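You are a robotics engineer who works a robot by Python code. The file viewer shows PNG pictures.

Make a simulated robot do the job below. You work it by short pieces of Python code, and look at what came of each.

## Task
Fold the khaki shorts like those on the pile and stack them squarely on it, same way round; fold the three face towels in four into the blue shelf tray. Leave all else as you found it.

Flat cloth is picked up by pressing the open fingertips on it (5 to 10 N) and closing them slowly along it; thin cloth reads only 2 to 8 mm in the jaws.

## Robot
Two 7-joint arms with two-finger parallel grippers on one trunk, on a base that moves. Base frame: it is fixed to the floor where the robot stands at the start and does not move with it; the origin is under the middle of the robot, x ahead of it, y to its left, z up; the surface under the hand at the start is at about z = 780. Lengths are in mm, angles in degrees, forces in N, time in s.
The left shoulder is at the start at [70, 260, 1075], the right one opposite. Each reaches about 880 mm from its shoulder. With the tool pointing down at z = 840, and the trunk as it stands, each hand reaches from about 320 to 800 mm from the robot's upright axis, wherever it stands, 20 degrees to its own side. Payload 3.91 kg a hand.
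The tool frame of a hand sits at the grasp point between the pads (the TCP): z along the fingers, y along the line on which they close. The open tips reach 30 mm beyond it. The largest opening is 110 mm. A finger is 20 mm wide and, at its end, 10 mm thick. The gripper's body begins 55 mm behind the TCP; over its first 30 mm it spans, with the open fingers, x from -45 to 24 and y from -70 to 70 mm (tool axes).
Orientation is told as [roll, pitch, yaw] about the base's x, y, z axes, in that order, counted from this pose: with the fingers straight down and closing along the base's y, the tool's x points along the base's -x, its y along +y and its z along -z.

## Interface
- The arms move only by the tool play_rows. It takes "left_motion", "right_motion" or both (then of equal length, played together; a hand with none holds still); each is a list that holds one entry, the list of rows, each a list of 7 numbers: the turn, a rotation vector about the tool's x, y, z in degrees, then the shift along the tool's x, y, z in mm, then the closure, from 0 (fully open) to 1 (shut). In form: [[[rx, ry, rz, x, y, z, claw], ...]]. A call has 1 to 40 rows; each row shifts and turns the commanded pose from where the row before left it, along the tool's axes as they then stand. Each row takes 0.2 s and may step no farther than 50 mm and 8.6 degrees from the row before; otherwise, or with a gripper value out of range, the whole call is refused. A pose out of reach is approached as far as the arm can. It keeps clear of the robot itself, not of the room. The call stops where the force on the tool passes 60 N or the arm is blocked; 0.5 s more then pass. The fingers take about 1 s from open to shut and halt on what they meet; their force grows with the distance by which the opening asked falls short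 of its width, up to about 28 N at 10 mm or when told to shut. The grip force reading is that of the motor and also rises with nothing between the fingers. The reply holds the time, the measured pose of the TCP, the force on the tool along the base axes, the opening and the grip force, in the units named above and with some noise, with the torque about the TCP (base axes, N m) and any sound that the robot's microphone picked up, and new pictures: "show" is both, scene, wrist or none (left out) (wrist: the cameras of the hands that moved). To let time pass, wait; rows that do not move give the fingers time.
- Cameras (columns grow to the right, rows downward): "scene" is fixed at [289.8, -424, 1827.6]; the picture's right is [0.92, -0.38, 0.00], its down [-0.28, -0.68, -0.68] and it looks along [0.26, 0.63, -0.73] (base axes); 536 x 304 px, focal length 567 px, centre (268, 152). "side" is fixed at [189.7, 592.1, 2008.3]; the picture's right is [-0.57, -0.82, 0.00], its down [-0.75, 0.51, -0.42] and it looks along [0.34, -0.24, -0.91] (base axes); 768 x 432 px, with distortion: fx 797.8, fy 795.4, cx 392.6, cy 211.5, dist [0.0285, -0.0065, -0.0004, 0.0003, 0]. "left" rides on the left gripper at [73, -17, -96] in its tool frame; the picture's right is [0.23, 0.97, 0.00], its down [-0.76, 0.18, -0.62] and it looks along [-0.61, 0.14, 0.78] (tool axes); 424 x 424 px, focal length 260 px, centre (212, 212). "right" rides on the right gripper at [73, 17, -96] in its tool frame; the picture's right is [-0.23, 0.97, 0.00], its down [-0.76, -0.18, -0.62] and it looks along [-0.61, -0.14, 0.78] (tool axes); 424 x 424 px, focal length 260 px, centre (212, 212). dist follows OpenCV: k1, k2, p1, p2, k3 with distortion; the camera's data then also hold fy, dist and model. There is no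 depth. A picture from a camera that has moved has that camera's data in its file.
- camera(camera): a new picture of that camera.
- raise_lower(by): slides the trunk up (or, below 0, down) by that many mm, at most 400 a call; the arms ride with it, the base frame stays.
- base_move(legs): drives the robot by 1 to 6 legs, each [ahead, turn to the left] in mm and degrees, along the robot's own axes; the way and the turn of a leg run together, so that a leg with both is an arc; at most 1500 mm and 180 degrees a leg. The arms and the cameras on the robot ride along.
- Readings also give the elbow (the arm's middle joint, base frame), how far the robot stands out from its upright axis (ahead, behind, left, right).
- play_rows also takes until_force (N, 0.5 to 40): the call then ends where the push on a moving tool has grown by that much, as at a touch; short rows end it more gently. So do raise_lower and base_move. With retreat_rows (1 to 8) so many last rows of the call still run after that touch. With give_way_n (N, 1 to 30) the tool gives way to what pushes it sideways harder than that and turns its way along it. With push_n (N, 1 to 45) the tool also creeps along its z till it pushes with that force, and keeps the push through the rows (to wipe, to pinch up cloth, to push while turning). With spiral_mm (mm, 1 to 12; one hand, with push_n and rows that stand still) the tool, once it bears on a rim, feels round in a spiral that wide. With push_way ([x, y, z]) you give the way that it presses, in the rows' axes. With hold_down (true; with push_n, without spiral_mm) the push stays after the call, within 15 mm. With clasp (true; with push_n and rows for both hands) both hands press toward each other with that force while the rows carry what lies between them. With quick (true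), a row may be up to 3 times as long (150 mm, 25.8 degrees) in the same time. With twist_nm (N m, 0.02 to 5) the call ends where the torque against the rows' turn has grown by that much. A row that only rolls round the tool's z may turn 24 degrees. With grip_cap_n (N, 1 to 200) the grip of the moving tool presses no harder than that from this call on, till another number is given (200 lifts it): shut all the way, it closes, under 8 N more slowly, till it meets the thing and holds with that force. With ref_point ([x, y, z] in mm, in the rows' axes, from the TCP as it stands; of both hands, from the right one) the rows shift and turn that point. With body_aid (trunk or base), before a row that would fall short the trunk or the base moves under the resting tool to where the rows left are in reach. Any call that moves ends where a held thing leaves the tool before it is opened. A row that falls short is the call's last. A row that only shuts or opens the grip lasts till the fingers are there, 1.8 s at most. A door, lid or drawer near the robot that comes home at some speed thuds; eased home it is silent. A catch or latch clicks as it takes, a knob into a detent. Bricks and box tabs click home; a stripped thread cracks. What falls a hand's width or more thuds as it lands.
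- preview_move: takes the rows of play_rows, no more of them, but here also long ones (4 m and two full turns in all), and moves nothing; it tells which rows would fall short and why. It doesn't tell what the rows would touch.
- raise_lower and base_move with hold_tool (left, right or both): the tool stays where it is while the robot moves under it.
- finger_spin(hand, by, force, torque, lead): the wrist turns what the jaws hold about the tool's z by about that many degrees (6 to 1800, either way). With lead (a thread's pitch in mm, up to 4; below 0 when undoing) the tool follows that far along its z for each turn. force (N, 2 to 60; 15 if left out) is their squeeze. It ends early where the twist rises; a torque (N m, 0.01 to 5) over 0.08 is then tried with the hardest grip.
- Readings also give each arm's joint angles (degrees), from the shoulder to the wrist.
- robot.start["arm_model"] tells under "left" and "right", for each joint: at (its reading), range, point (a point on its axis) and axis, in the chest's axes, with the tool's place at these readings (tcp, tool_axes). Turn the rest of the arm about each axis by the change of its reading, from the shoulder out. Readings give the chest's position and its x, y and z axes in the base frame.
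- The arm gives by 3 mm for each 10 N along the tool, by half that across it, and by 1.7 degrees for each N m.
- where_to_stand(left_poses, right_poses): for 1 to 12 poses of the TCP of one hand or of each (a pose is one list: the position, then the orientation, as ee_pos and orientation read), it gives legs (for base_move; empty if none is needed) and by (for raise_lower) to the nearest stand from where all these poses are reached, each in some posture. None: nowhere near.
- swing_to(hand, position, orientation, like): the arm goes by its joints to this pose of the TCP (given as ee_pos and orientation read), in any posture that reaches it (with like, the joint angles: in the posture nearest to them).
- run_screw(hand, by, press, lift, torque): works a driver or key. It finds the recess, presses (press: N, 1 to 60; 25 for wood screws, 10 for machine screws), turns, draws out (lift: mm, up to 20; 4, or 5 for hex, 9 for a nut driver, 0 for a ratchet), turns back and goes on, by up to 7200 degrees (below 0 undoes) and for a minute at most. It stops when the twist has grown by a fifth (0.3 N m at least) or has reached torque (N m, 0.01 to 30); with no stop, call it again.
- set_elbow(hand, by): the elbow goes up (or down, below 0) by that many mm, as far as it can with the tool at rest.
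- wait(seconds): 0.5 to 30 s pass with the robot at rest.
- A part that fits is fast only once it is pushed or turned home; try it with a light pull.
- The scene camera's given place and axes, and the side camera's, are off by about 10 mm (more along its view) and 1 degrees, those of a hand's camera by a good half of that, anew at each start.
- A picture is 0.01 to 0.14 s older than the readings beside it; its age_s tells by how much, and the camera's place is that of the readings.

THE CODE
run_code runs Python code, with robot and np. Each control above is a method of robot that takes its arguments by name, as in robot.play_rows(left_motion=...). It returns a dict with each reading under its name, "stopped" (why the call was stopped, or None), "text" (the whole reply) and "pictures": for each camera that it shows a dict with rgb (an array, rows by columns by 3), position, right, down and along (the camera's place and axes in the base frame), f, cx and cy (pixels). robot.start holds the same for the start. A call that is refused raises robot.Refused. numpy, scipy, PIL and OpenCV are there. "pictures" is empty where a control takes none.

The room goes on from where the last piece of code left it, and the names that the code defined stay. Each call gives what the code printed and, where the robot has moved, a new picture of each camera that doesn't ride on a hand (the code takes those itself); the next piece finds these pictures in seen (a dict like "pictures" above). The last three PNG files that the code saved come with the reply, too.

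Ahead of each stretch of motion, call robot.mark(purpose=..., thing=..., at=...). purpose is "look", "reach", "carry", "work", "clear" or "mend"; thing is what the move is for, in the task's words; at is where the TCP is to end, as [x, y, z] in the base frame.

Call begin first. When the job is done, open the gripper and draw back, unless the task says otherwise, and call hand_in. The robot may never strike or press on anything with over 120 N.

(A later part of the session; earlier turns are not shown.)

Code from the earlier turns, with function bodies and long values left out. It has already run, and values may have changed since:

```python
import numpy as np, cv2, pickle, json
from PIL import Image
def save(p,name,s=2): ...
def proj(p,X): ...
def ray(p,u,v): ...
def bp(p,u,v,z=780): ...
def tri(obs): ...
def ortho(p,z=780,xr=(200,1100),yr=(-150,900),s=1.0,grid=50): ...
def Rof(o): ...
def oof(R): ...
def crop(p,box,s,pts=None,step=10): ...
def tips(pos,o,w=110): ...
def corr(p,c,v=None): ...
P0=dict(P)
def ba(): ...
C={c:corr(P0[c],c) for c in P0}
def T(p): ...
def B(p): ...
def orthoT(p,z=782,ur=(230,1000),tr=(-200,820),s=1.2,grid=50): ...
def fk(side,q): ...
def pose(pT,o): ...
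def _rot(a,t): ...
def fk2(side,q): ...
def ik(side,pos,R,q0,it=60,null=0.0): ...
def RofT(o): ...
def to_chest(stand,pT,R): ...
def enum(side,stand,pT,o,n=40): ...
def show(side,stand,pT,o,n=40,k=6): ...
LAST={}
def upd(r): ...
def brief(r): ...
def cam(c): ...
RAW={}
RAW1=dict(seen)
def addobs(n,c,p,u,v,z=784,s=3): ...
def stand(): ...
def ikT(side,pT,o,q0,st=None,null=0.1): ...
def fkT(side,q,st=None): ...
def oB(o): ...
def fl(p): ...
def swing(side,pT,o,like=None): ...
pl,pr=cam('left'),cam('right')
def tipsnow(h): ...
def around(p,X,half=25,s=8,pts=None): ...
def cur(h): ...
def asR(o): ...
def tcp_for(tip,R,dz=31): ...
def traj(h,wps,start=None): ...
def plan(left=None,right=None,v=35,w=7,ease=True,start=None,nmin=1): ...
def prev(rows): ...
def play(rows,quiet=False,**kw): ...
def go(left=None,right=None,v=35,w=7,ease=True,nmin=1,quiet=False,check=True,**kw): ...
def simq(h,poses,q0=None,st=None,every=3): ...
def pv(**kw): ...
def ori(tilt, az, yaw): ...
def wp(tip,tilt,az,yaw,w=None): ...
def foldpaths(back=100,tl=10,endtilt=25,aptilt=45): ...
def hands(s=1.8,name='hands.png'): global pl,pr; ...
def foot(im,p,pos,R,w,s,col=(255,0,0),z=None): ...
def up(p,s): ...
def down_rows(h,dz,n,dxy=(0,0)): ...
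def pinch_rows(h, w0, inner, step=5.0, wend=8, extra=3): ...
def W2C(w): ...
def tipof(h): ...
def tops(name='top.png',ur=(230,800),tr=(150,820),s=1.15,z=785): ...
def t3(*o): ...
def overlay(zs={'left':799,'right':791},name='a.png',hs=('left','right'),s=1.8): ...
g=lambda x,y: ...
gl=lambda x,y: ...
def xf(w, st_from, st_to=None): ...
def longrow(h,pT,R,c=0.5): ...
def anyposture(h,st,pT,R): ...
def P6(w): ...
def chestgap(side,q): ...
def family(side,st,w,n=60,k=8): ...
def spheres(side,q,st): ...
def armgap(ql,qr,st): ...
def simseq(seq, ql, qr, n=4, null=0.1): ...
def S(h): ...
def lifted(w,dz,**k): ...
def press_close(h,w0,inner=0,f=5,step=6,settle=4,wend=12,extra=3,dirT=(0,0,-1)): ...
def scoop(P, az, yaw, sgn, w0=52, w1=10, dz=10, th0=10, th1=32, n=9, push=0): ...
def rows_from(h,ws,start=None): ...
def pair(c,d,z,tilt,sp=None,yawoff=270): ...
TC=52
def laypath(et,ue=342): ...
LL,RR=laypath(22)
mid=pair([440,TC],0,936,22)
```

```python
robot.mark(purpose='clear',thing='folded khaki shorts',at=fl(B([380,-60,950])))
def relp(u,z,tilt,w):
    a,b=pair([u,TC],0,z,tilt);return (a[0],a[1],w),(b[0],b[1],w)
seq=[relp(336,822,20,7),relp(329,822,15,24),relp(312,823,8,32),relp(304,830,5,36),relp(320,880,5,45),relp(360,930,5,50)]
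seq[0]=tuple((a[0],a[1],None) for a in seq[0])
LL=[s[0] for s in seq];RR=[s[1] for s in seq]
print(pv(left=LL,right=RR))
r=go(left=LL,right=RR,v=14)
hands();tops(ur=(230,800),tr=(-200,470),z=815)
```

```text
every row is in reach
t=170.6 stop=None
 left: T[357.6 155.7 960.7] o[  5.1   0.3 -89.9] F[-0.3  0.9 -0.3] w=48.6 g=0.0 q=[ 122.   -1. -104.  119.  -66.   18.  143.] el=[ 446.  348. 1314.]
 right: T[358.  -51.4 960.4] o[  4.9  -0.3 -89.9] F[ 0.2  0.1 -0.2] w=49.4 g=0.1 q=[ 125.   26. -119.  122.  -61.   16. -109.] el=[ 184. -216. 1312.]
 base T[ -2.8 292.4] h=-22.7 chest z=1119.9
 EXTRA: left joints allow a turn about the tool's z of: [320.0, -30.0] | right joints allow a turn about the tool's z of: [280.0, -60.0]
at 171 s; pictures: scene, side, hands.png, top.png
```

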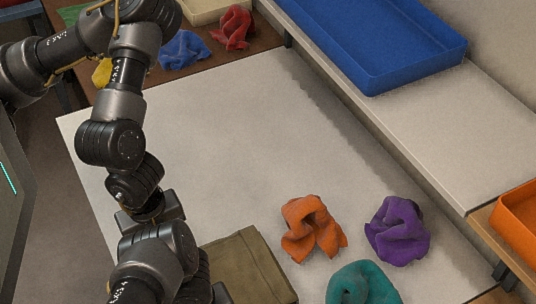

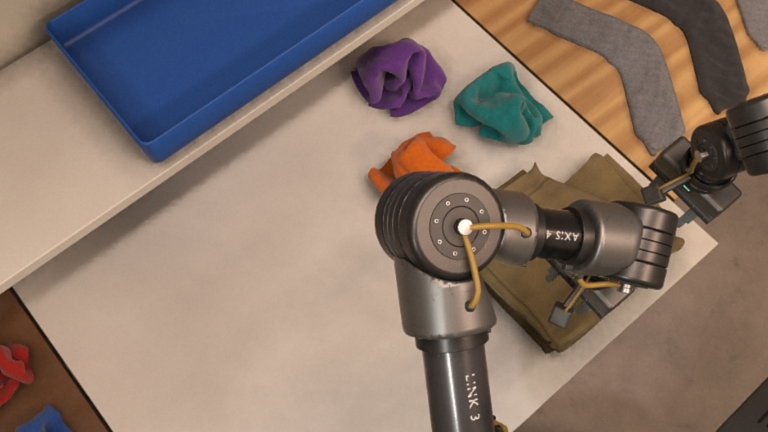

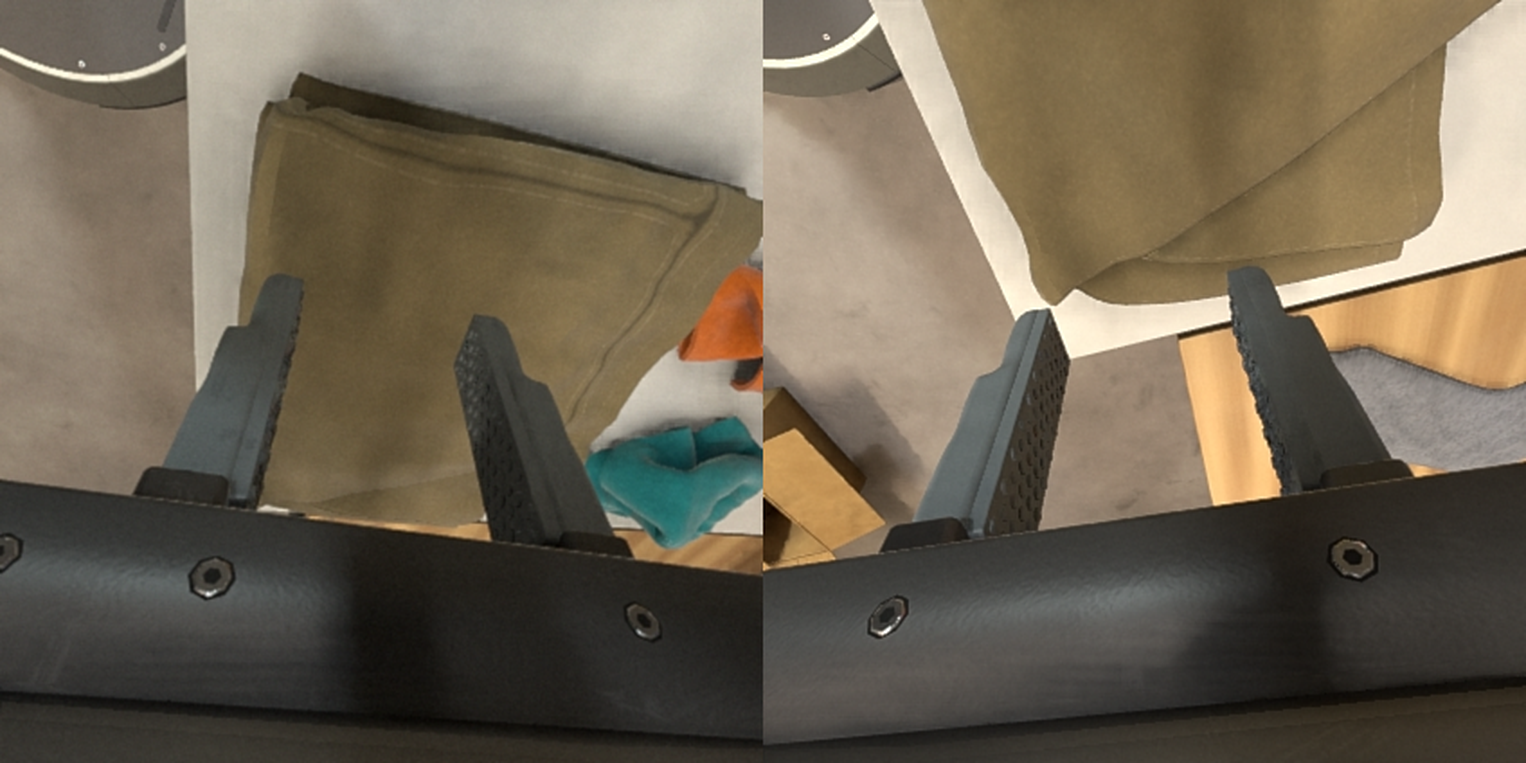

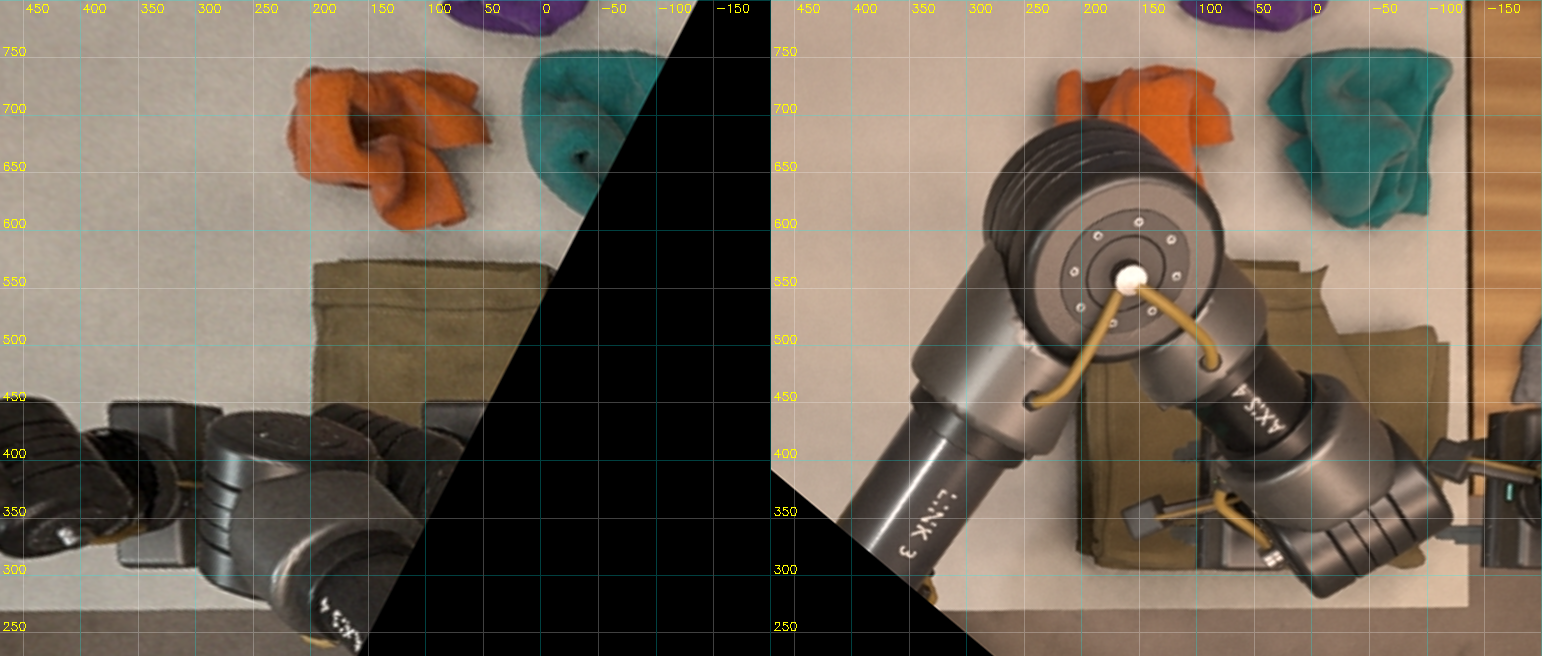

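```python
robot.mark(purpose='reach',thing='orange face towel',at=fl(B([625,85,830])))
r=brief(robot.base_move(legs=[[98,33]]))
hands()
ps0,pd0=corr(P0['scene'],'scene'),corr(RAW1['side'],'side')
Image.fromarray(np.hstack([crop(ps0,(265,180,445,304),5,step=10)[:600],crop(pd0,(360,120,480,220),6,step=10)])).save('a.png')
```

```text
t=173.2 stop=None
 left: T[474.1 361.5 960.9] o[  5.1   0.3 -57.1] F[-0.6  0.4 -0.4] w=48.6 g=0.1 q=[ 122.   -2. -104.  119.  -66.   18.  143.] el=[ 445.  571. 1314.]
 right: T[586.8 188.2 960.1] o[  4.9  -0.3 -57. ] F[0.  0.  0.2] w=49.4 g=0.0 q=[ 125.   26. -119.  122.  -61.   16. -109.] el=[ 531.  -43. 1311.]
 base T[ 95.7 282.2] h=10.5 chest z=1119.9
at 173 s; pictures: scene, side, hands.png, a.png
```

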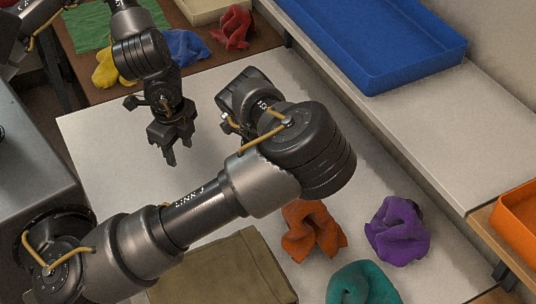

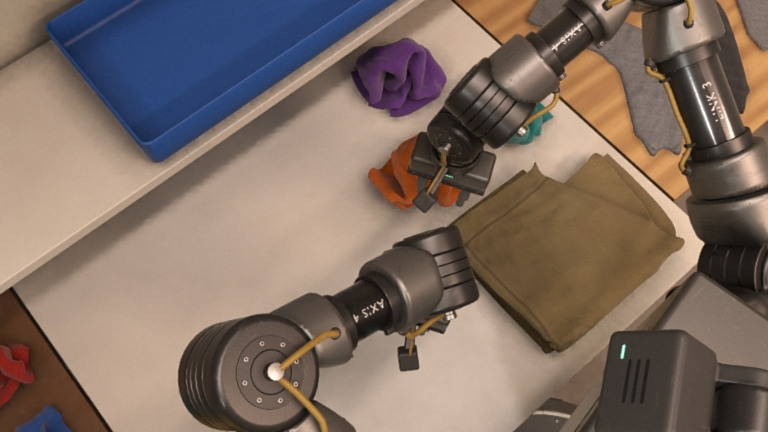

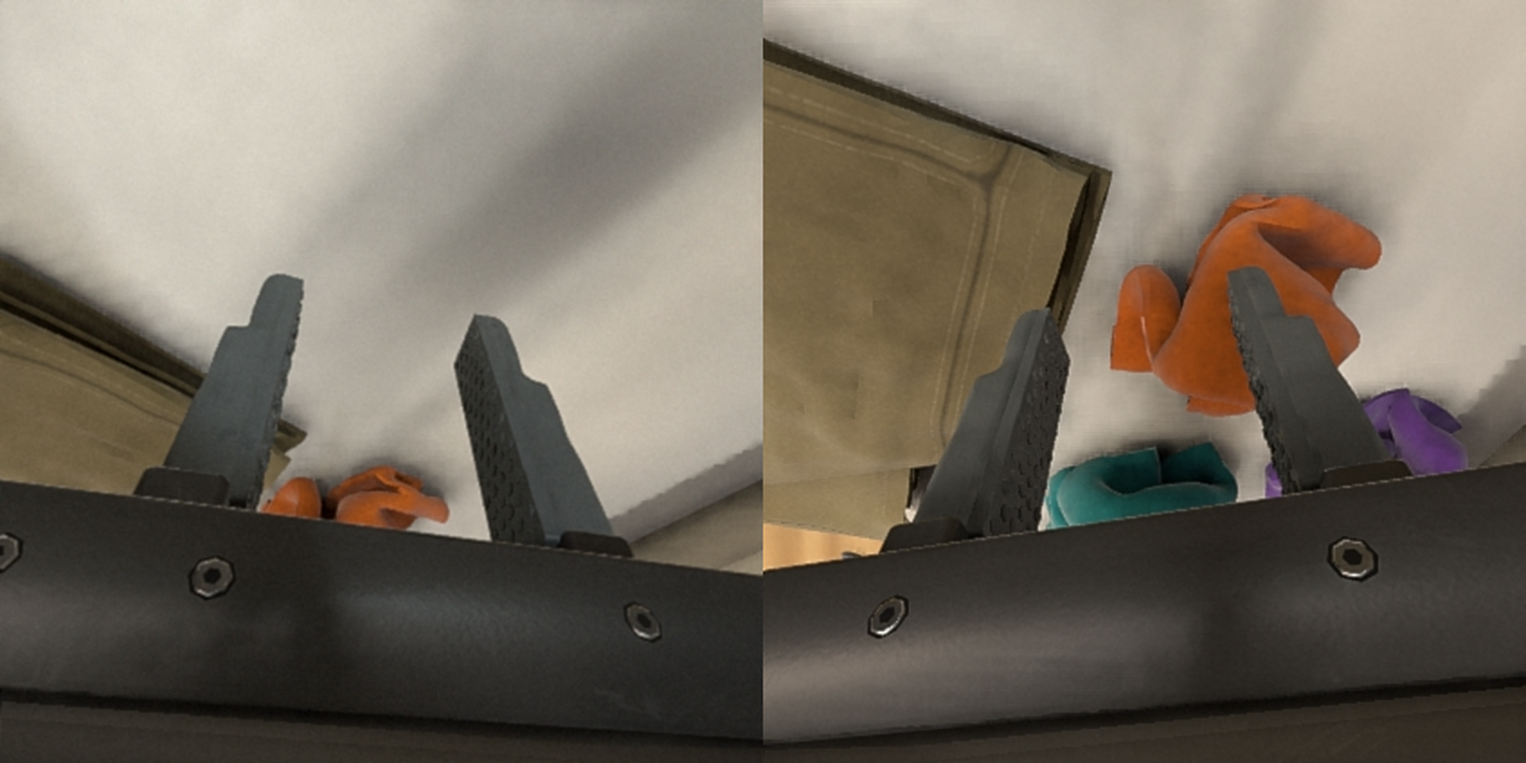

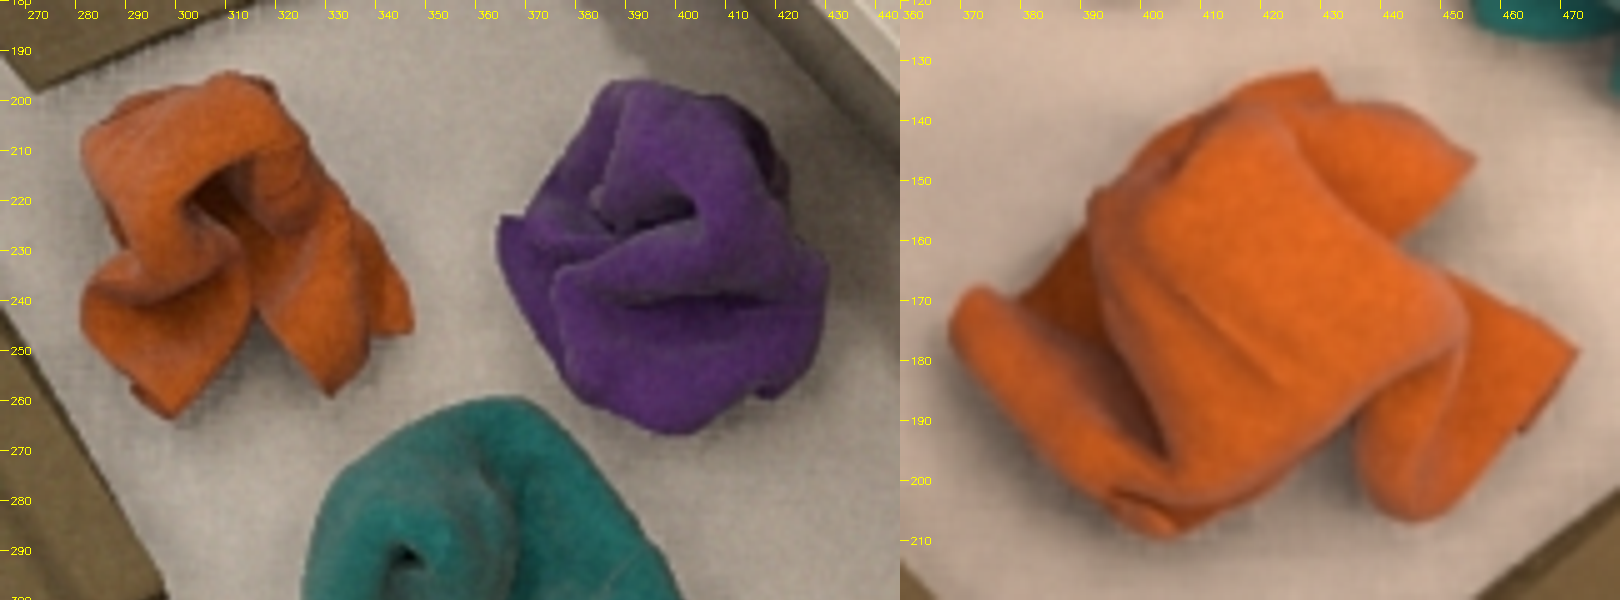

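```python
print('c2');c2=t3((ps0,299,264),(pd0,473,178.5),(pr,*g(1111,369)))
print('c2b');t3((ps0,291,257),(pd0,463.5,192),(pr,*g(1112,326)))
print('c1');c1=t3((ps0,331,259),(pd0,456,146),(pr,*g(1187,410)))
print('c3');c3=t3((ps0,348,246),(pd0,430,131.7))
print('top');t3((ps0,297,222),(pd0,453,170))
a=crop(C['right'],(290,205,390,285),7,step=10);b=crop(pr,(180,100,380,240),4,step=20)
Image.fromarray(np.hstack([a,b])).save('a.png')
```

```text
c2
[621.   76.8 792.1] [array([ 0.7, -0.6]), array([ 1. , -0.2]), array([-0.3, -1.4])]
c2b
[615.  103.9 783.8] [array([-0.2, -0. ]), array([ 0.7, -0. ]), array([ 1.1, -0.3])]
c1
[688.1  56.3 791.4] [array([ 0.3, -0.5]), array([ 0.7, -0.4]), array([-0.3, -1.1])]
c3
[742.   70.6 783.4] [array([ 0.2, -0.1]), array([0.1, 0.2])]
top
[632.9 124.4 872.7] [array([-1.6,  1. ]), array([-1.4, -2. ])]
at 173 s; pictures: a.png
```

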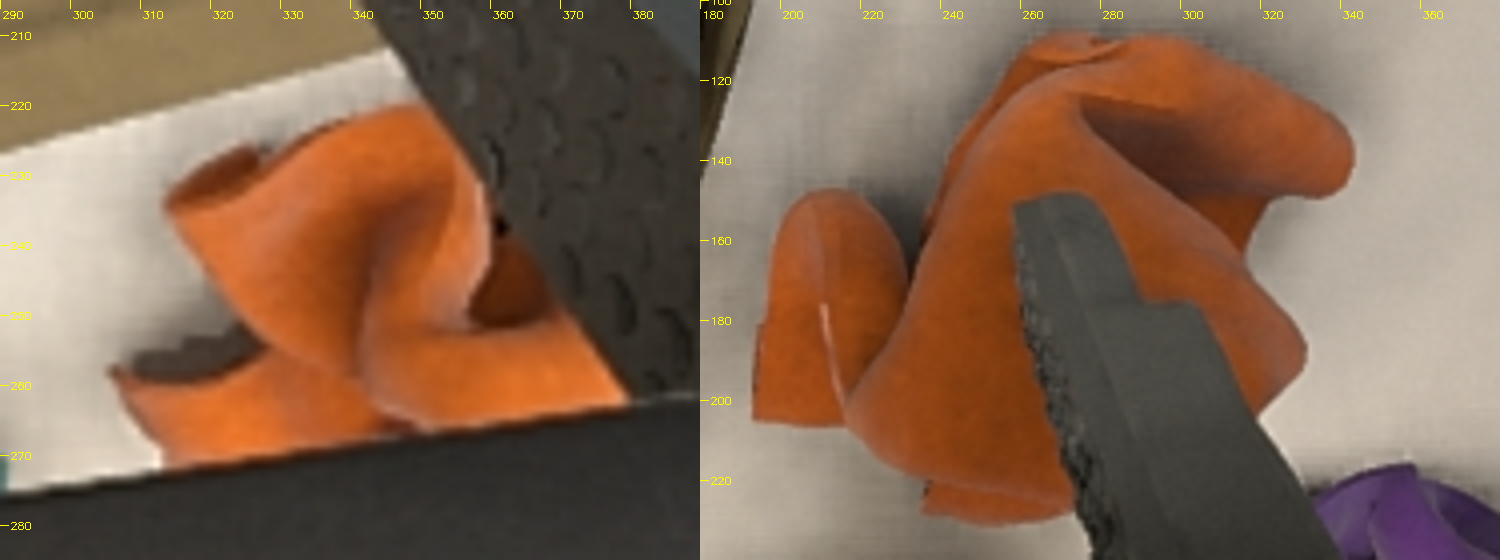

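```python
r=go(right=[wp([640,110,930],3,0,-150,45),wp([690,55,905],0,0,-240,45)],v=30,w=8.3)
def one(h,box=(60,0,380,290),s=3.2,name='hand.png'):
    global pl,pr
    p=cam(h)
    if h=='left': pl=p
    else: pr=p
    Image.fromarray(crop(p,box,s,step=20)).save(name);return p
one('right')
```

```text
t=178.5 stop=None
 left: T[474.5 361.8 960.6] o[  5.1   0.3 -57.1] F[-0.4  0.3 -0.3] w=48.6 g=0.0 q=[ 122.   -2. -104.  119.  -66.   18.  143.] el=[ 445.  571. 1314.]
 right: T[690.5  55.9 936. ] o[  0.1   0.  120.2] F[-0.3  0.1 -0.3] w=46.4 g=0.0 q=[ 118.   38. -123.   98.  -72.   20.   37.] el=[ 532. -117. 1255.]
 base T[ 95.7 282.2] h=10.6 chest z=1120.1
 EXTRA: right joints allow a turn about the tool's z of: [130.0, -210.0]
at 179 s; pictures: scene, side, hand.png
```

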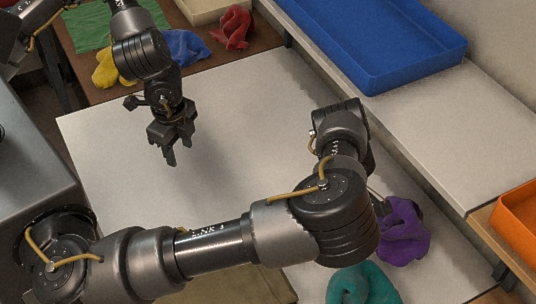

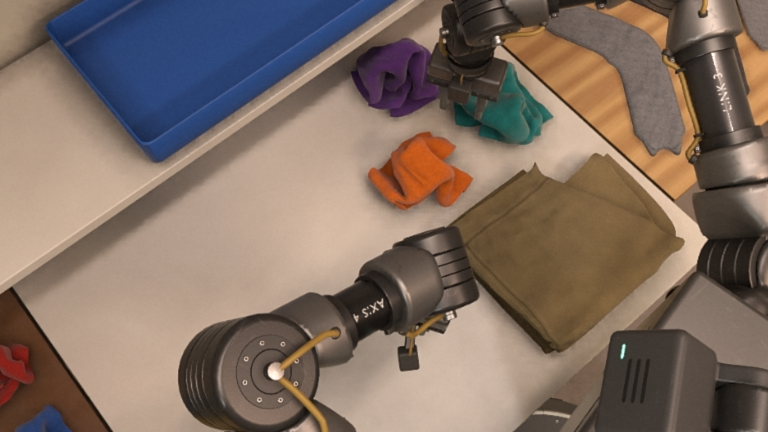

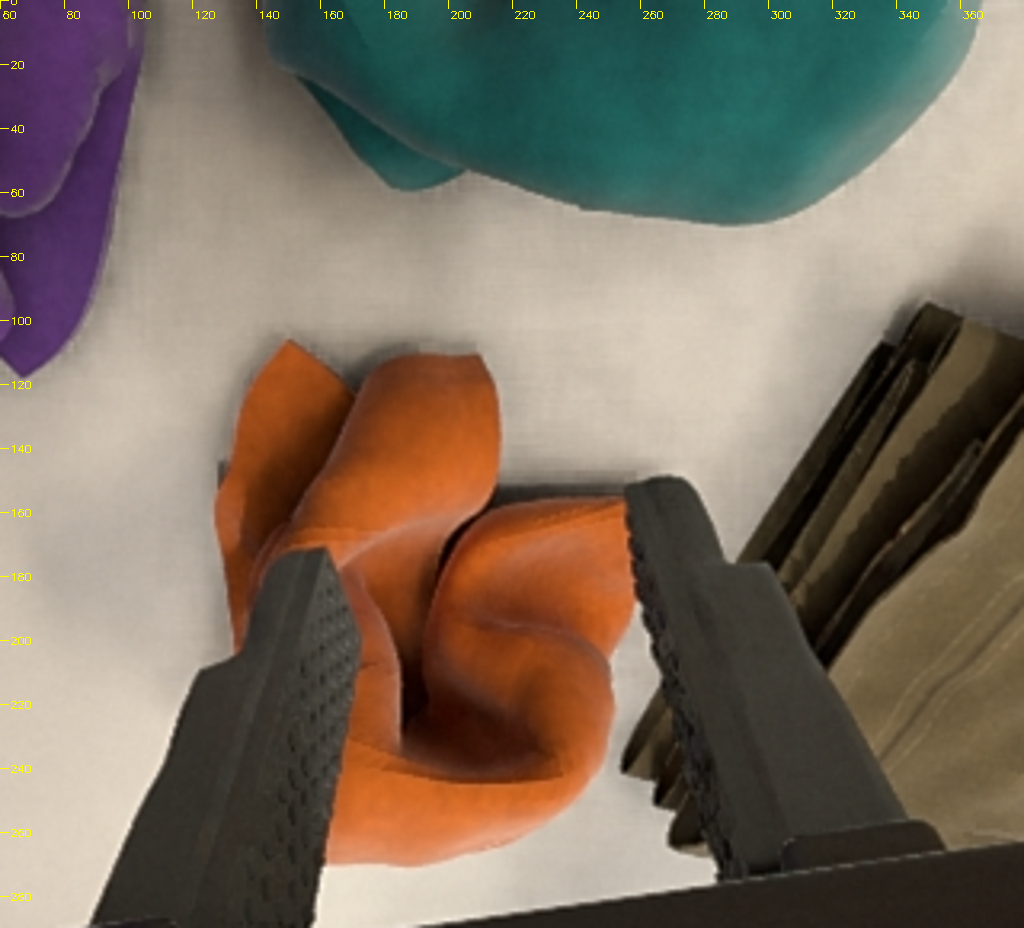

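```python
c3=t3((ps0,348,246),(pd0,430,131.7),(pr,150.3,105.8))
c1=t3((ps0,331,259),(pd0,456,146),(pr,210,111))
ZC=783
e1=T(bp(pr,171,122,ZC))-T(bp(pr,150.3,105.8,ZC));e2=T(bp(pr,138,120,ZC))-T(bp(pr,150.3,105.8,ZC))
def az(v): return float(np.degrees(np.arctan2(v[1],v[0])))
def uv_(a): return np.array([np.cos(np.radians(a)),np.sin(np.radians(a)),0])
print(az(e1),az(e2),T(bp(pr,150.3,105.8,ZC)))
def corner_pose(c,a,yaw,s0=6,w=30,z=784,tilt=0,taz=0):
    tip=np.array([c[0],c[1],z])+uv_(a)*(s0+w/2);return wp(tip,tilt,taz,yaw,w)
def drawplan(h,w,z=782,box=(60,0,380,290),s=3.2,name='a.png'):
    p=corr(RAW[h],h);im=up(p,s);foot(im,p,w[0],w[1],w[2],s,(0,0,255),z=z);Image.fromarray(im[int(box[1]*s):int(box[3]*s),int(box[0]*s):int(box[2]*s)]).save(name)
a=(az(e1)+az(e2))/2
G=corner_pose(T(bp(pr,150.3,105.8,ZC)),a,a+90,tilt=12,taz=a-90);print(a,G[0]);drawplan('right',G,box=(90,60,260,200),s=4)
print(pv(right=[lifted(G,60),G]))
```

```text
[741.7  70.4 783.4] [array([0.1, 0. ]), array([0.4, 0.3]), array([-0.7,  0.3])]
[688.6  56.8 788.6] [array([ 0.3, -0. ]), array([0.3, 0.3]), array([-0.2,  0.4])]
157.42576778828143 61.72098612095625 [741.2  70.1 783. ]
109.57337695461884 [728.1  87.8 814.3]
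every row is in reach
at 179 s; pictures: scene, side, a.png
```

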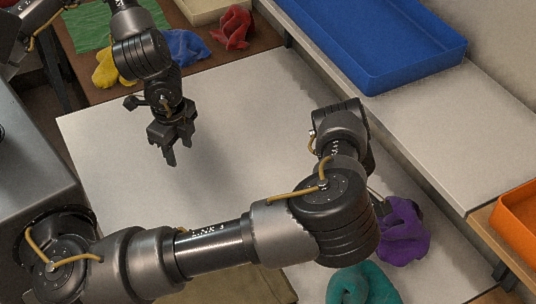

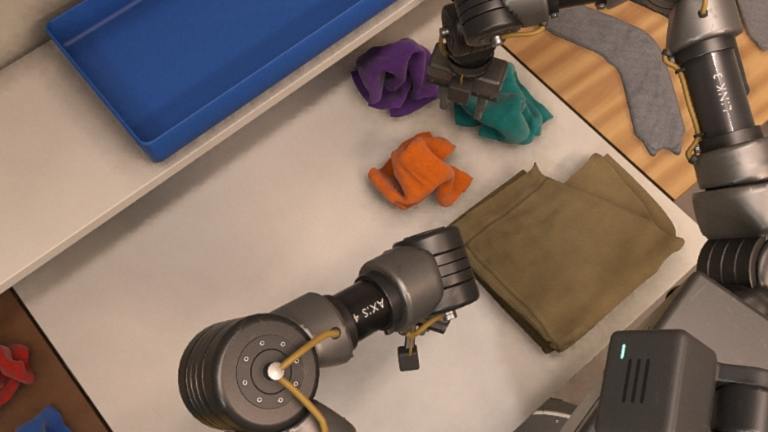

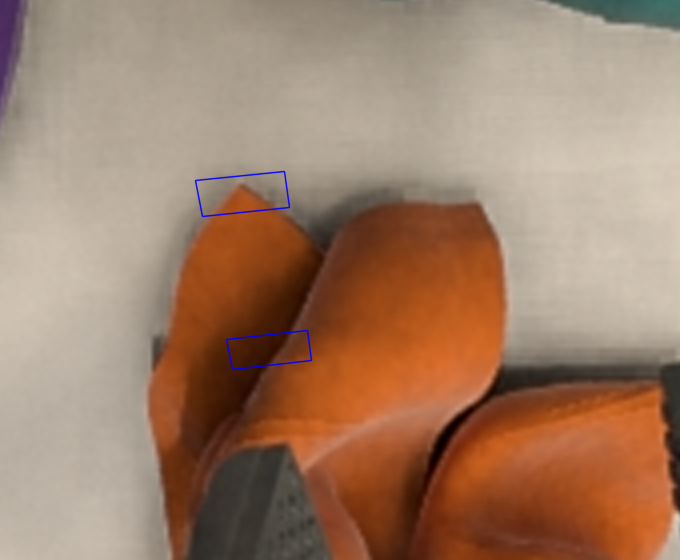

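```python
import inspect
hands()
tops(ur=(280,980),tr=(-170,780),z=790)
```

```text
at 179 s; pictures: hands.png
```

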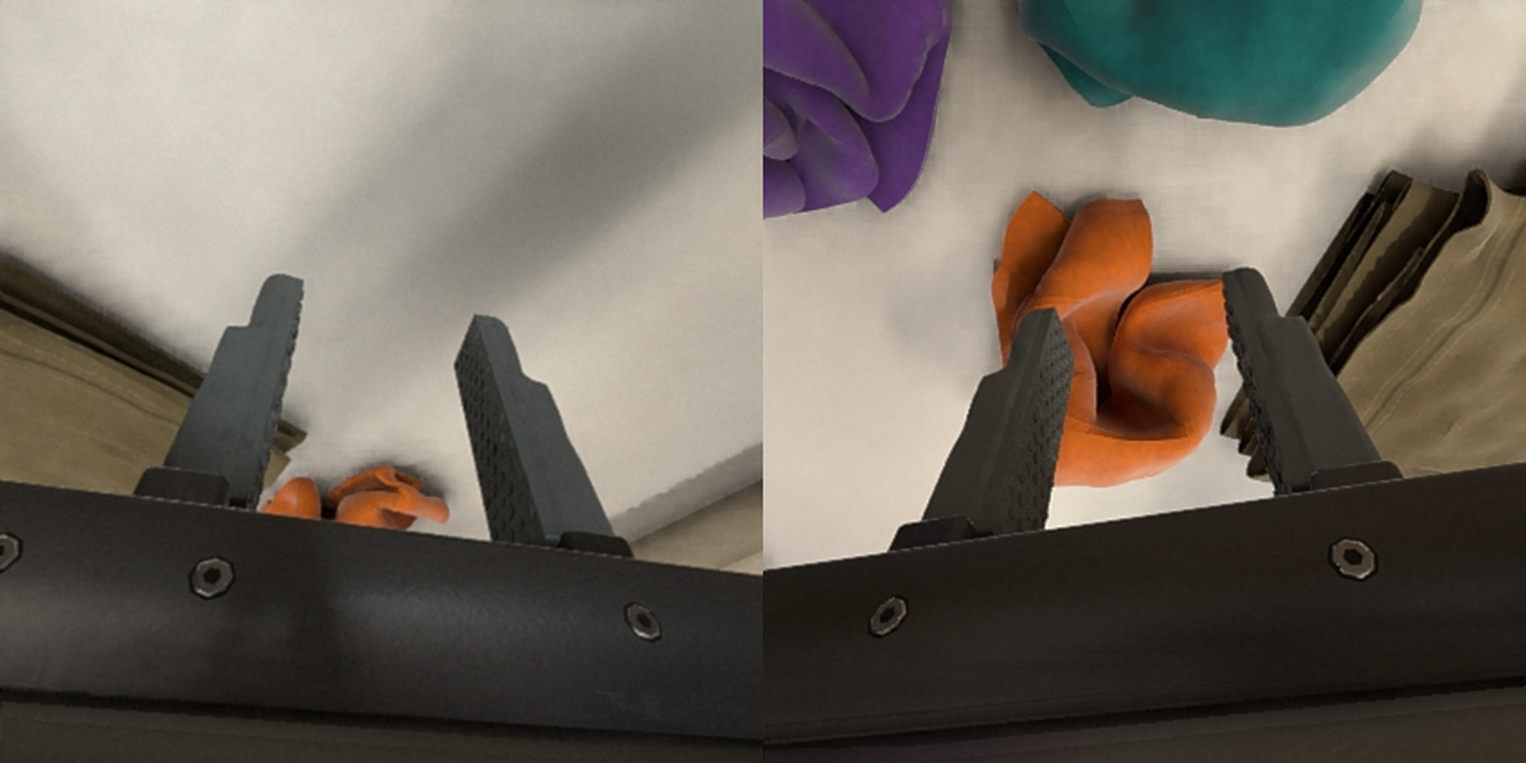

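```python
ps,pd=cam('scene'),cam('side')
save(ps['rgb'],'s1.png',2.2); save(pd['rgb'],'s2.png',1.7)
one('right',box=(80,60,300,300),s=4.5)
```

```text
at 179 s; pictures: s1.png, s2.png, hand.png
```

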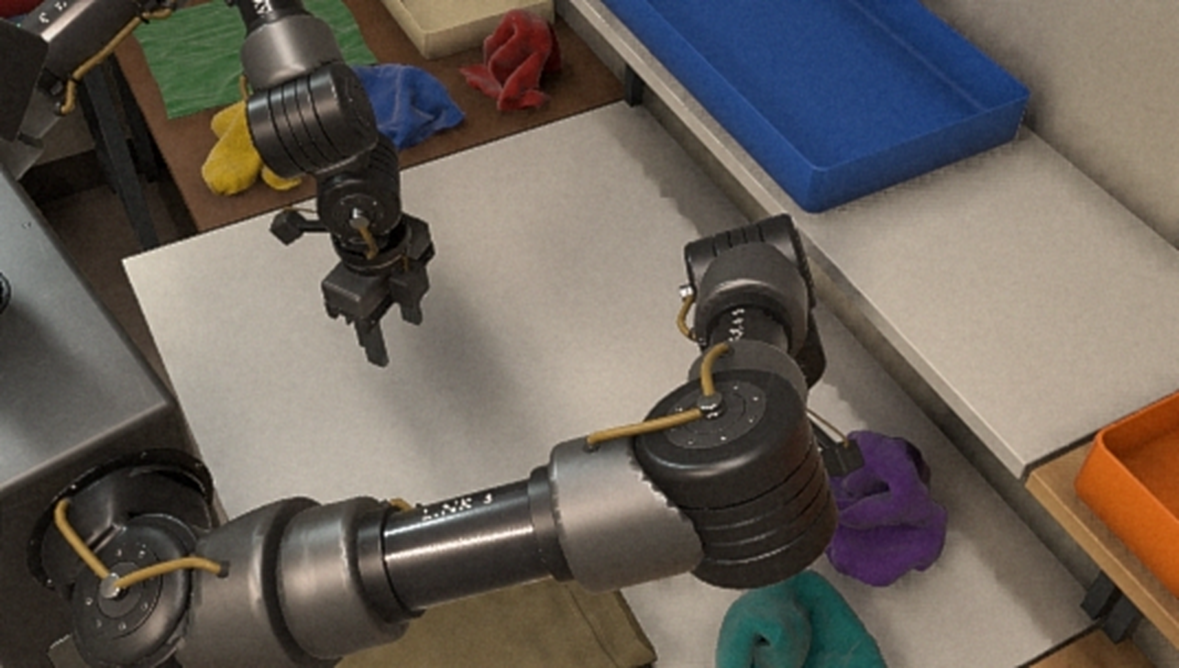

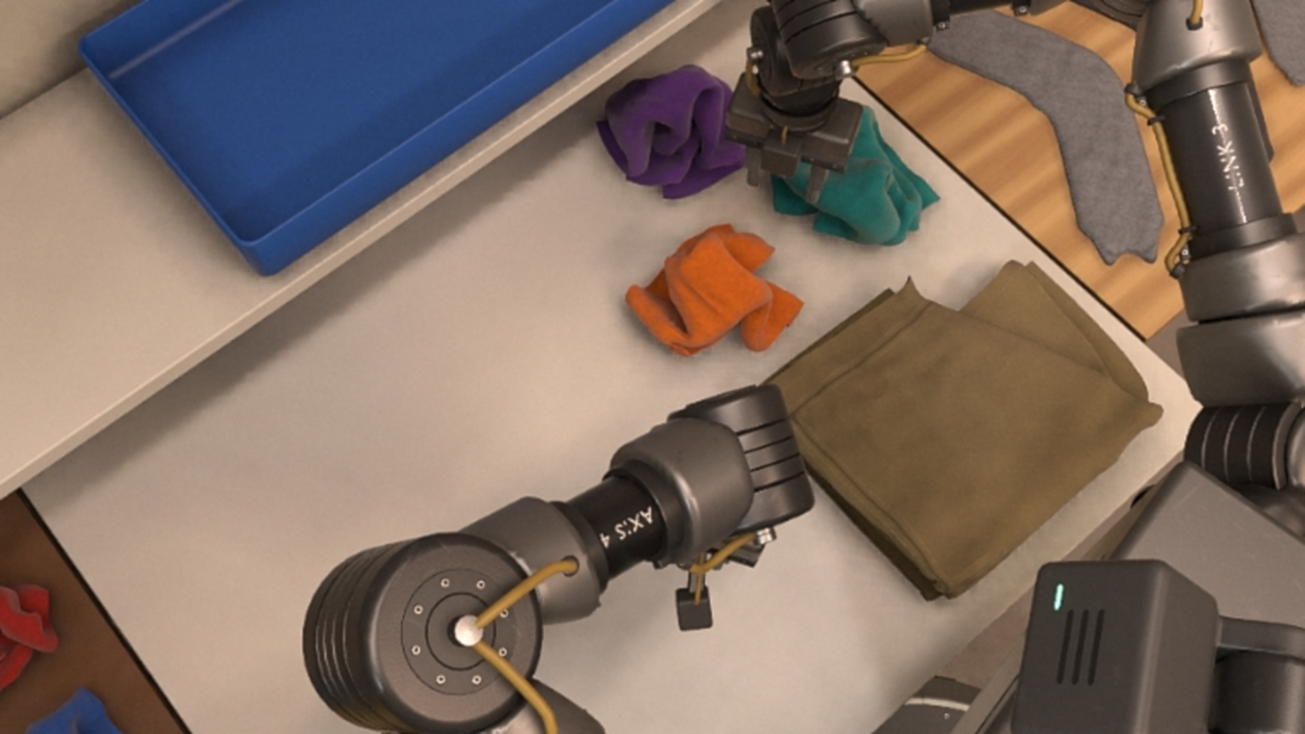

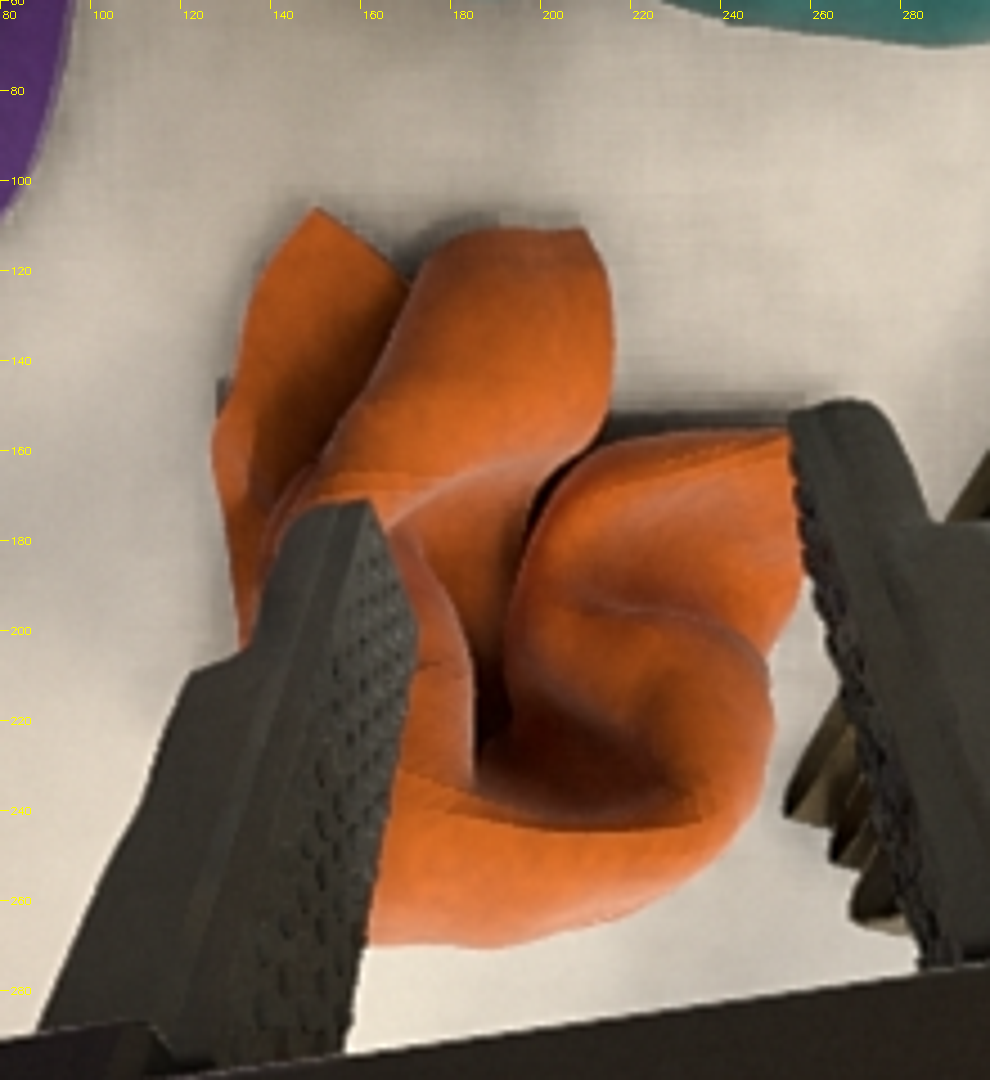

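```python
a=93
G=corner_pose(np.array([742.5,70.3,783]),a=a,yaw=a+90,s0=7,w=29,tilt=14,taz=a-110)
drawplan('right',G,z=783,box=(80,60,300,300),s=4.5)
print(G[0], G[0]-G[1][:,2]*300)
print(pv(right=[lifted(G,45),G]))
```

```text
[734.2  94.  814.1] [ 664.8  115.2 1105.2]
every row is in reach
at 179 s; pictures: scene, side, a.png
```

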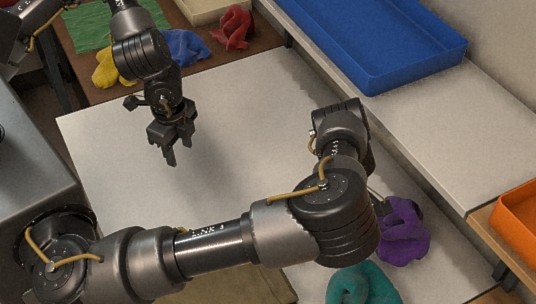

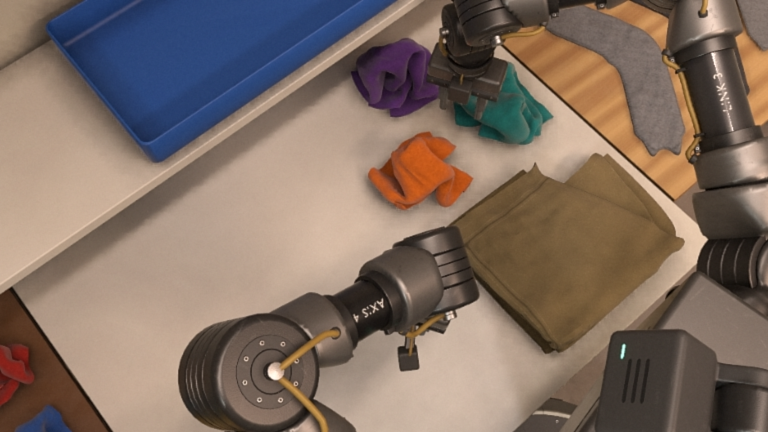

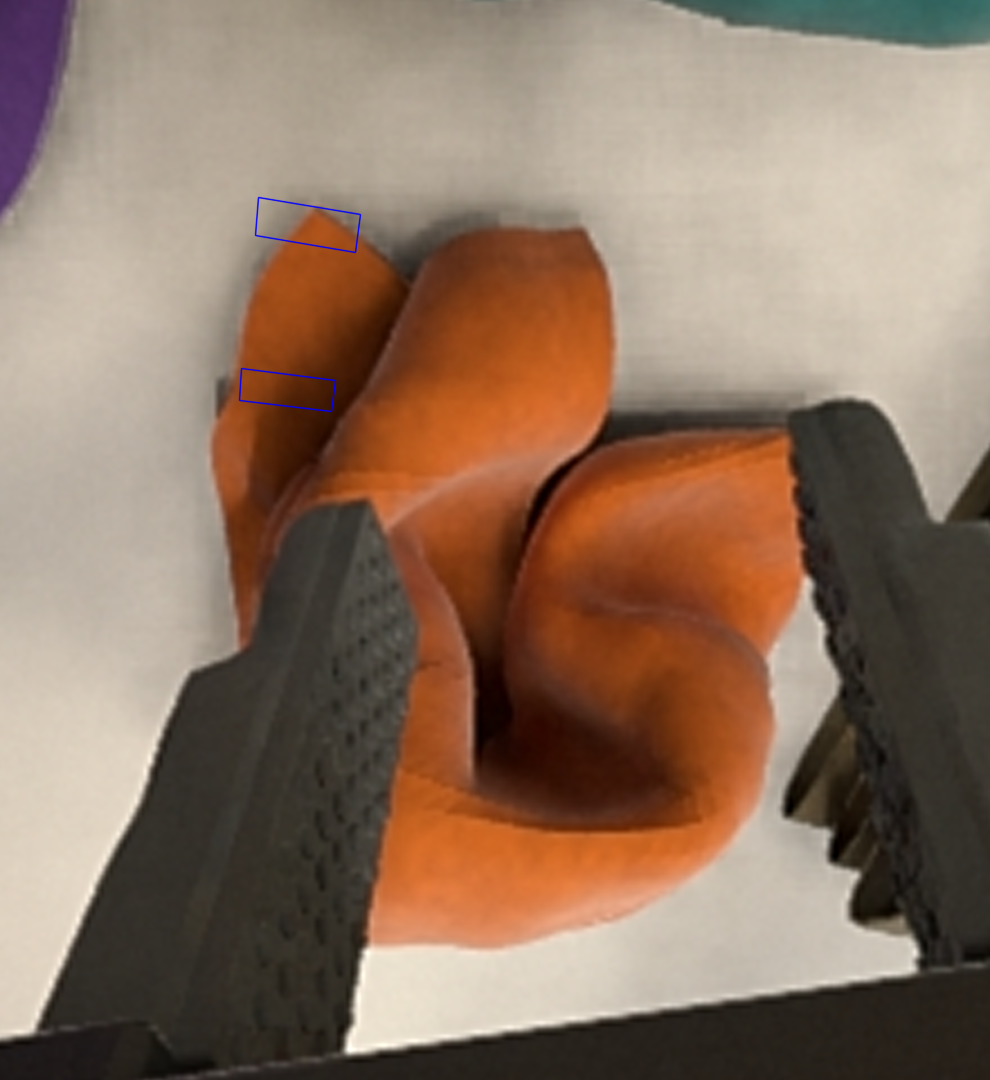

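```python
def boxd(P_,lo,hi):
    d=np.maximum(np.maximum(np.array(lo)-P_,P_-np.array(hi)),0);return np.linalg.norm(d,axis=1)
SHELF=([738,-160,1155],[985,780,1178]);TRAY=([752,110,1178],[966,510,1230])
def check(left=None,right=None,q0=None,st=None,start=None,verbose=True,**kw):
    rows,poses=plan(left,right,start=start,**kw);st=st or stand()
    q={h:np.array((q0 or {}).get(h,LAST[h+'_joint angles']),float) for h in('left','right')}
    n=len(next(iter(poses.values()))[0]);res=[]
    for i in range(n):
        e=0
        for h in poses:
            q[h],e_,_=ikT(h,poses[h][0][i],poses[h][1][i],q[h],st,null=0.05);e=max(e,e_)
        sh=[];tb=[]
        for h in q:
            a,ra=spheres(h,q[h],st);sh.append((boxd(a,*SHELF)-ra).min());tb.append((a[:,2]-ra-780).min())
        res.append((e,armgap(q['left'],q['right'],st)[0],*sh,*tb))
    res=np.array(res)
    if verbose: print('n',n,'err',res[:,0].max().round(1),'armgap',res[:,1].min().round(),'@',res[:,1].argmin(),'shelf L/R',res[:,2:4].min(0).round(),'table',res[:,4:].min(0).round(),'\n qL',q['left'].round(),'qR',q['right'].round())
    return q
G=corner_pose(np.array([743.5,70.3,783]),a=a,yaw=a+90,s0=8,w=29,tilt=11,taz=a-90)
G1=corner_pose(np.array([746,68,783]),a=a,yaw=a+90,s0=8,w=29,z=830,tilt=15,taz=a-90)
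q=check(right=[G1,G])
```

```text
n 14 err 0.0 armgap 205.0 @ 8 shelf L/R [220.  -9.] table [145.   1.] 
 qL [ 122.   -2. -104.  119.  -66.   18.  143.] qR [ 101.   34. -120.   92.  -61.   -2.  -25.]
at 179 s; pictures: none, as the robot has not moved
```

```python
def clr(h,wps,q0=None,start=None):
    rows,poses=plan(**{h:wps},start=start);q=np.array(q0 if q0 is not None else LAST[h+'_joint angles'],float);st=stand()
    for p,R in zip(*poses[h]):
        q,e,P_=ikT(h,p,R,q,st,null=0.05);a_,ra=spheres(h,q,st);d=boxd(a_,*SHELF)-ra
        print(p.round(),q.round(),'clr %.0f'%d.min(),d.argmin(),a_[d.argmin()].round())
clr('right',[G1,G])
```

```text
[691.  56. 936.] [ 118.   38. -123.   98.  -72.   20.   37.] clr -4 14 [ 699.   76. 1126.]
[694.  58. 936.] [ 118.   37. -123.   97.  -72.   20.   35.] clr -5 14 [ 701.   79. 1126.]
[700.  61. 935.] [ 118.   36. -124.   96.  -72.   19.   30.] clr -6 14 [ 703.   84. 1125.]
[708.  66. 932.] [ 118.   35. -124.   96.  -71.   17.   24.] clr -6 14 [ 706.   90. 1122.]
[715.  70. 928.] [ 117.   35. -124.   95.  -70.   15.   18.] clr -3 14 [ 707.   96. 1117.]
[721.  74. 922.] [ 116.   34. -124.   95.  -69.   13.   13.] clr -6 13 [ 694.   81. 1191.]
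[726.  77. 915.] [ 115.   34. -124.   95.  -68.   11.    7.] clr -9 13 [ 695.   83. 1183.]
[730.  80. 906.] [ 114.   34. -124.   96.  -67.    8.    1.] clr -9 13 [ 695.   84. 1174.]
[733.  83. 895.] [ 113.   34. -124.   96.  -65.    6.   -5.] clr -9 13 [ 695.   84. 1162.]
[735.  86. 883.] [ 111.   35. -123.   97.  -64.    3.  -11.] clr -7 13 [ 694.   83. 1149.]
[737.  88. 870.] [ 109.   35. -123.   97.  -62.   -0.  -17.] clr -2 13 [ 692.   81. 1135.]
[737.  91. 854.] [ 107.   36. -122.   97.  -61.   -2.  -22.] clr 5 13 [ 694.   79. 1118.]
[737.  92. 828.] [ 103.   35. -121.   94.  -61.   -2.  -24.] clr 19 13 [ 703.   80. 1093.]
[736.  92. 814.] [ 101.   34. -120.   92.  -61.   -2.  -25.] clr 28 13 [ 708.   81. 1081.]
at 179 s; pictures: none, as the robot has not moved
```

```python
G0=wp([718,76,862],14,0,155,36)
G1=corner_pose(np.array([745,69,783]),a=a,yaw=a+90,s0=8,w=29,z=815,tilt=15,taz=a-90)
Gp=lifted(G,7)
clr('right',[G0,G1,Gp])
robot.mark(purpose='reach',thing='orange face towel corner',at=fl(B(G[0])))
go(right=[G0,G1,Gp],v=28)
one('right',box=(80,60,340,320),s=3.8)
```

```text
[691.  56. 936.] [ 118.   38. -123.   98.  -72.   20.   37.] clr -4 14 [ 699.   76. 1126.]
[691.  57. 934.] [ 118.   38. -123.   98.  -72.   19.   35.] clr -1 14 [ 697.   78. 1124.]
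[693.  60. 930.] [ 118.   38. -123.   99.  -71.   16.   33.] clr 6 14 [ 693.   82. 1119.]
[696.  63. 923.] [ 117.   38. -123.  101.  -70.   13.   28.] clr 11 13 [ 677.   66. 1193.]
[699.  66. 916.] [ 116.   38. -123.  102.  -69.   10.   24.] clr 13 13 [ 673.   69. 1185.]
[703.  70. 908.] [ 115.   38. -123.  103.  -68.    6.   19.] clr 15 13 [ 671.   70. 1176.]
[707.  73. 900.] [ 114.   38. -122.  104.  -66.    3.   14.] clr 17 13 [ 669.   71. 1166.]
[711.  76. 891.] [ 113.   39. -122.  105.  -65.   -1.    9.] clr 18 13 [ 668.   70. 1156.]
[717.  80. 883.] [ 111.   38. -122.  103.  -64.   -2.    2.] clr 13 13 [ 673.   73. 1147.]
[724.  84. 875.] [ 110.   37. -121.  101.  -64.   -2.   -5.] clr 8 13 [ 680.   75. 1139.]
[731.  87. 864.] [ 108.   37. -121.   99.  -63.   -3.  -13.] clr 6 13 [ 687.   77. 1128.]
[735.  90. 851.] [ 106.   36. -121.   98.  -62.   -4.  -20.] clr 10 13 [ 692.   78. 1114.]
[736.  92. 834.] [ 104.   35. -120.   95.  -62.   -3.  -24.] clr 16 13 [ 700.   80. 1099.]
[736.  92. 821.] [ 102.   35. -120.   92.  -62.   -1.  -25.] clr 22 13 [ 707.   81. 1088.]
t=181.6 stop=None
 left: T[474.4 361.7 960.5] o[  5.1   0.3 -57.1] F[-0.7  0.5 -0.4] w=48.6 g=0.0 q=[ 122.   -2. -104.  119.  -66.   18.  143.] el=[ 446.  571. 1315.]
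 right: T[736.8  91.5 821.3] o[   0.    11.1 -177. ] F[0.1 0.2 0.1] w=30.4 g=0.0 q=[ 102.   34. -121.   93.  -60.   -1.  -24.] el=[ 566.  -90. 1176.]
 base T[ 95.7 282.2] h=10.6 chest z=1121.5
 EXTRA: right joints allow a turn about the tool's z of: [200.0, -150.0]
at 182 s; pictures: scene, side, hand.png
```

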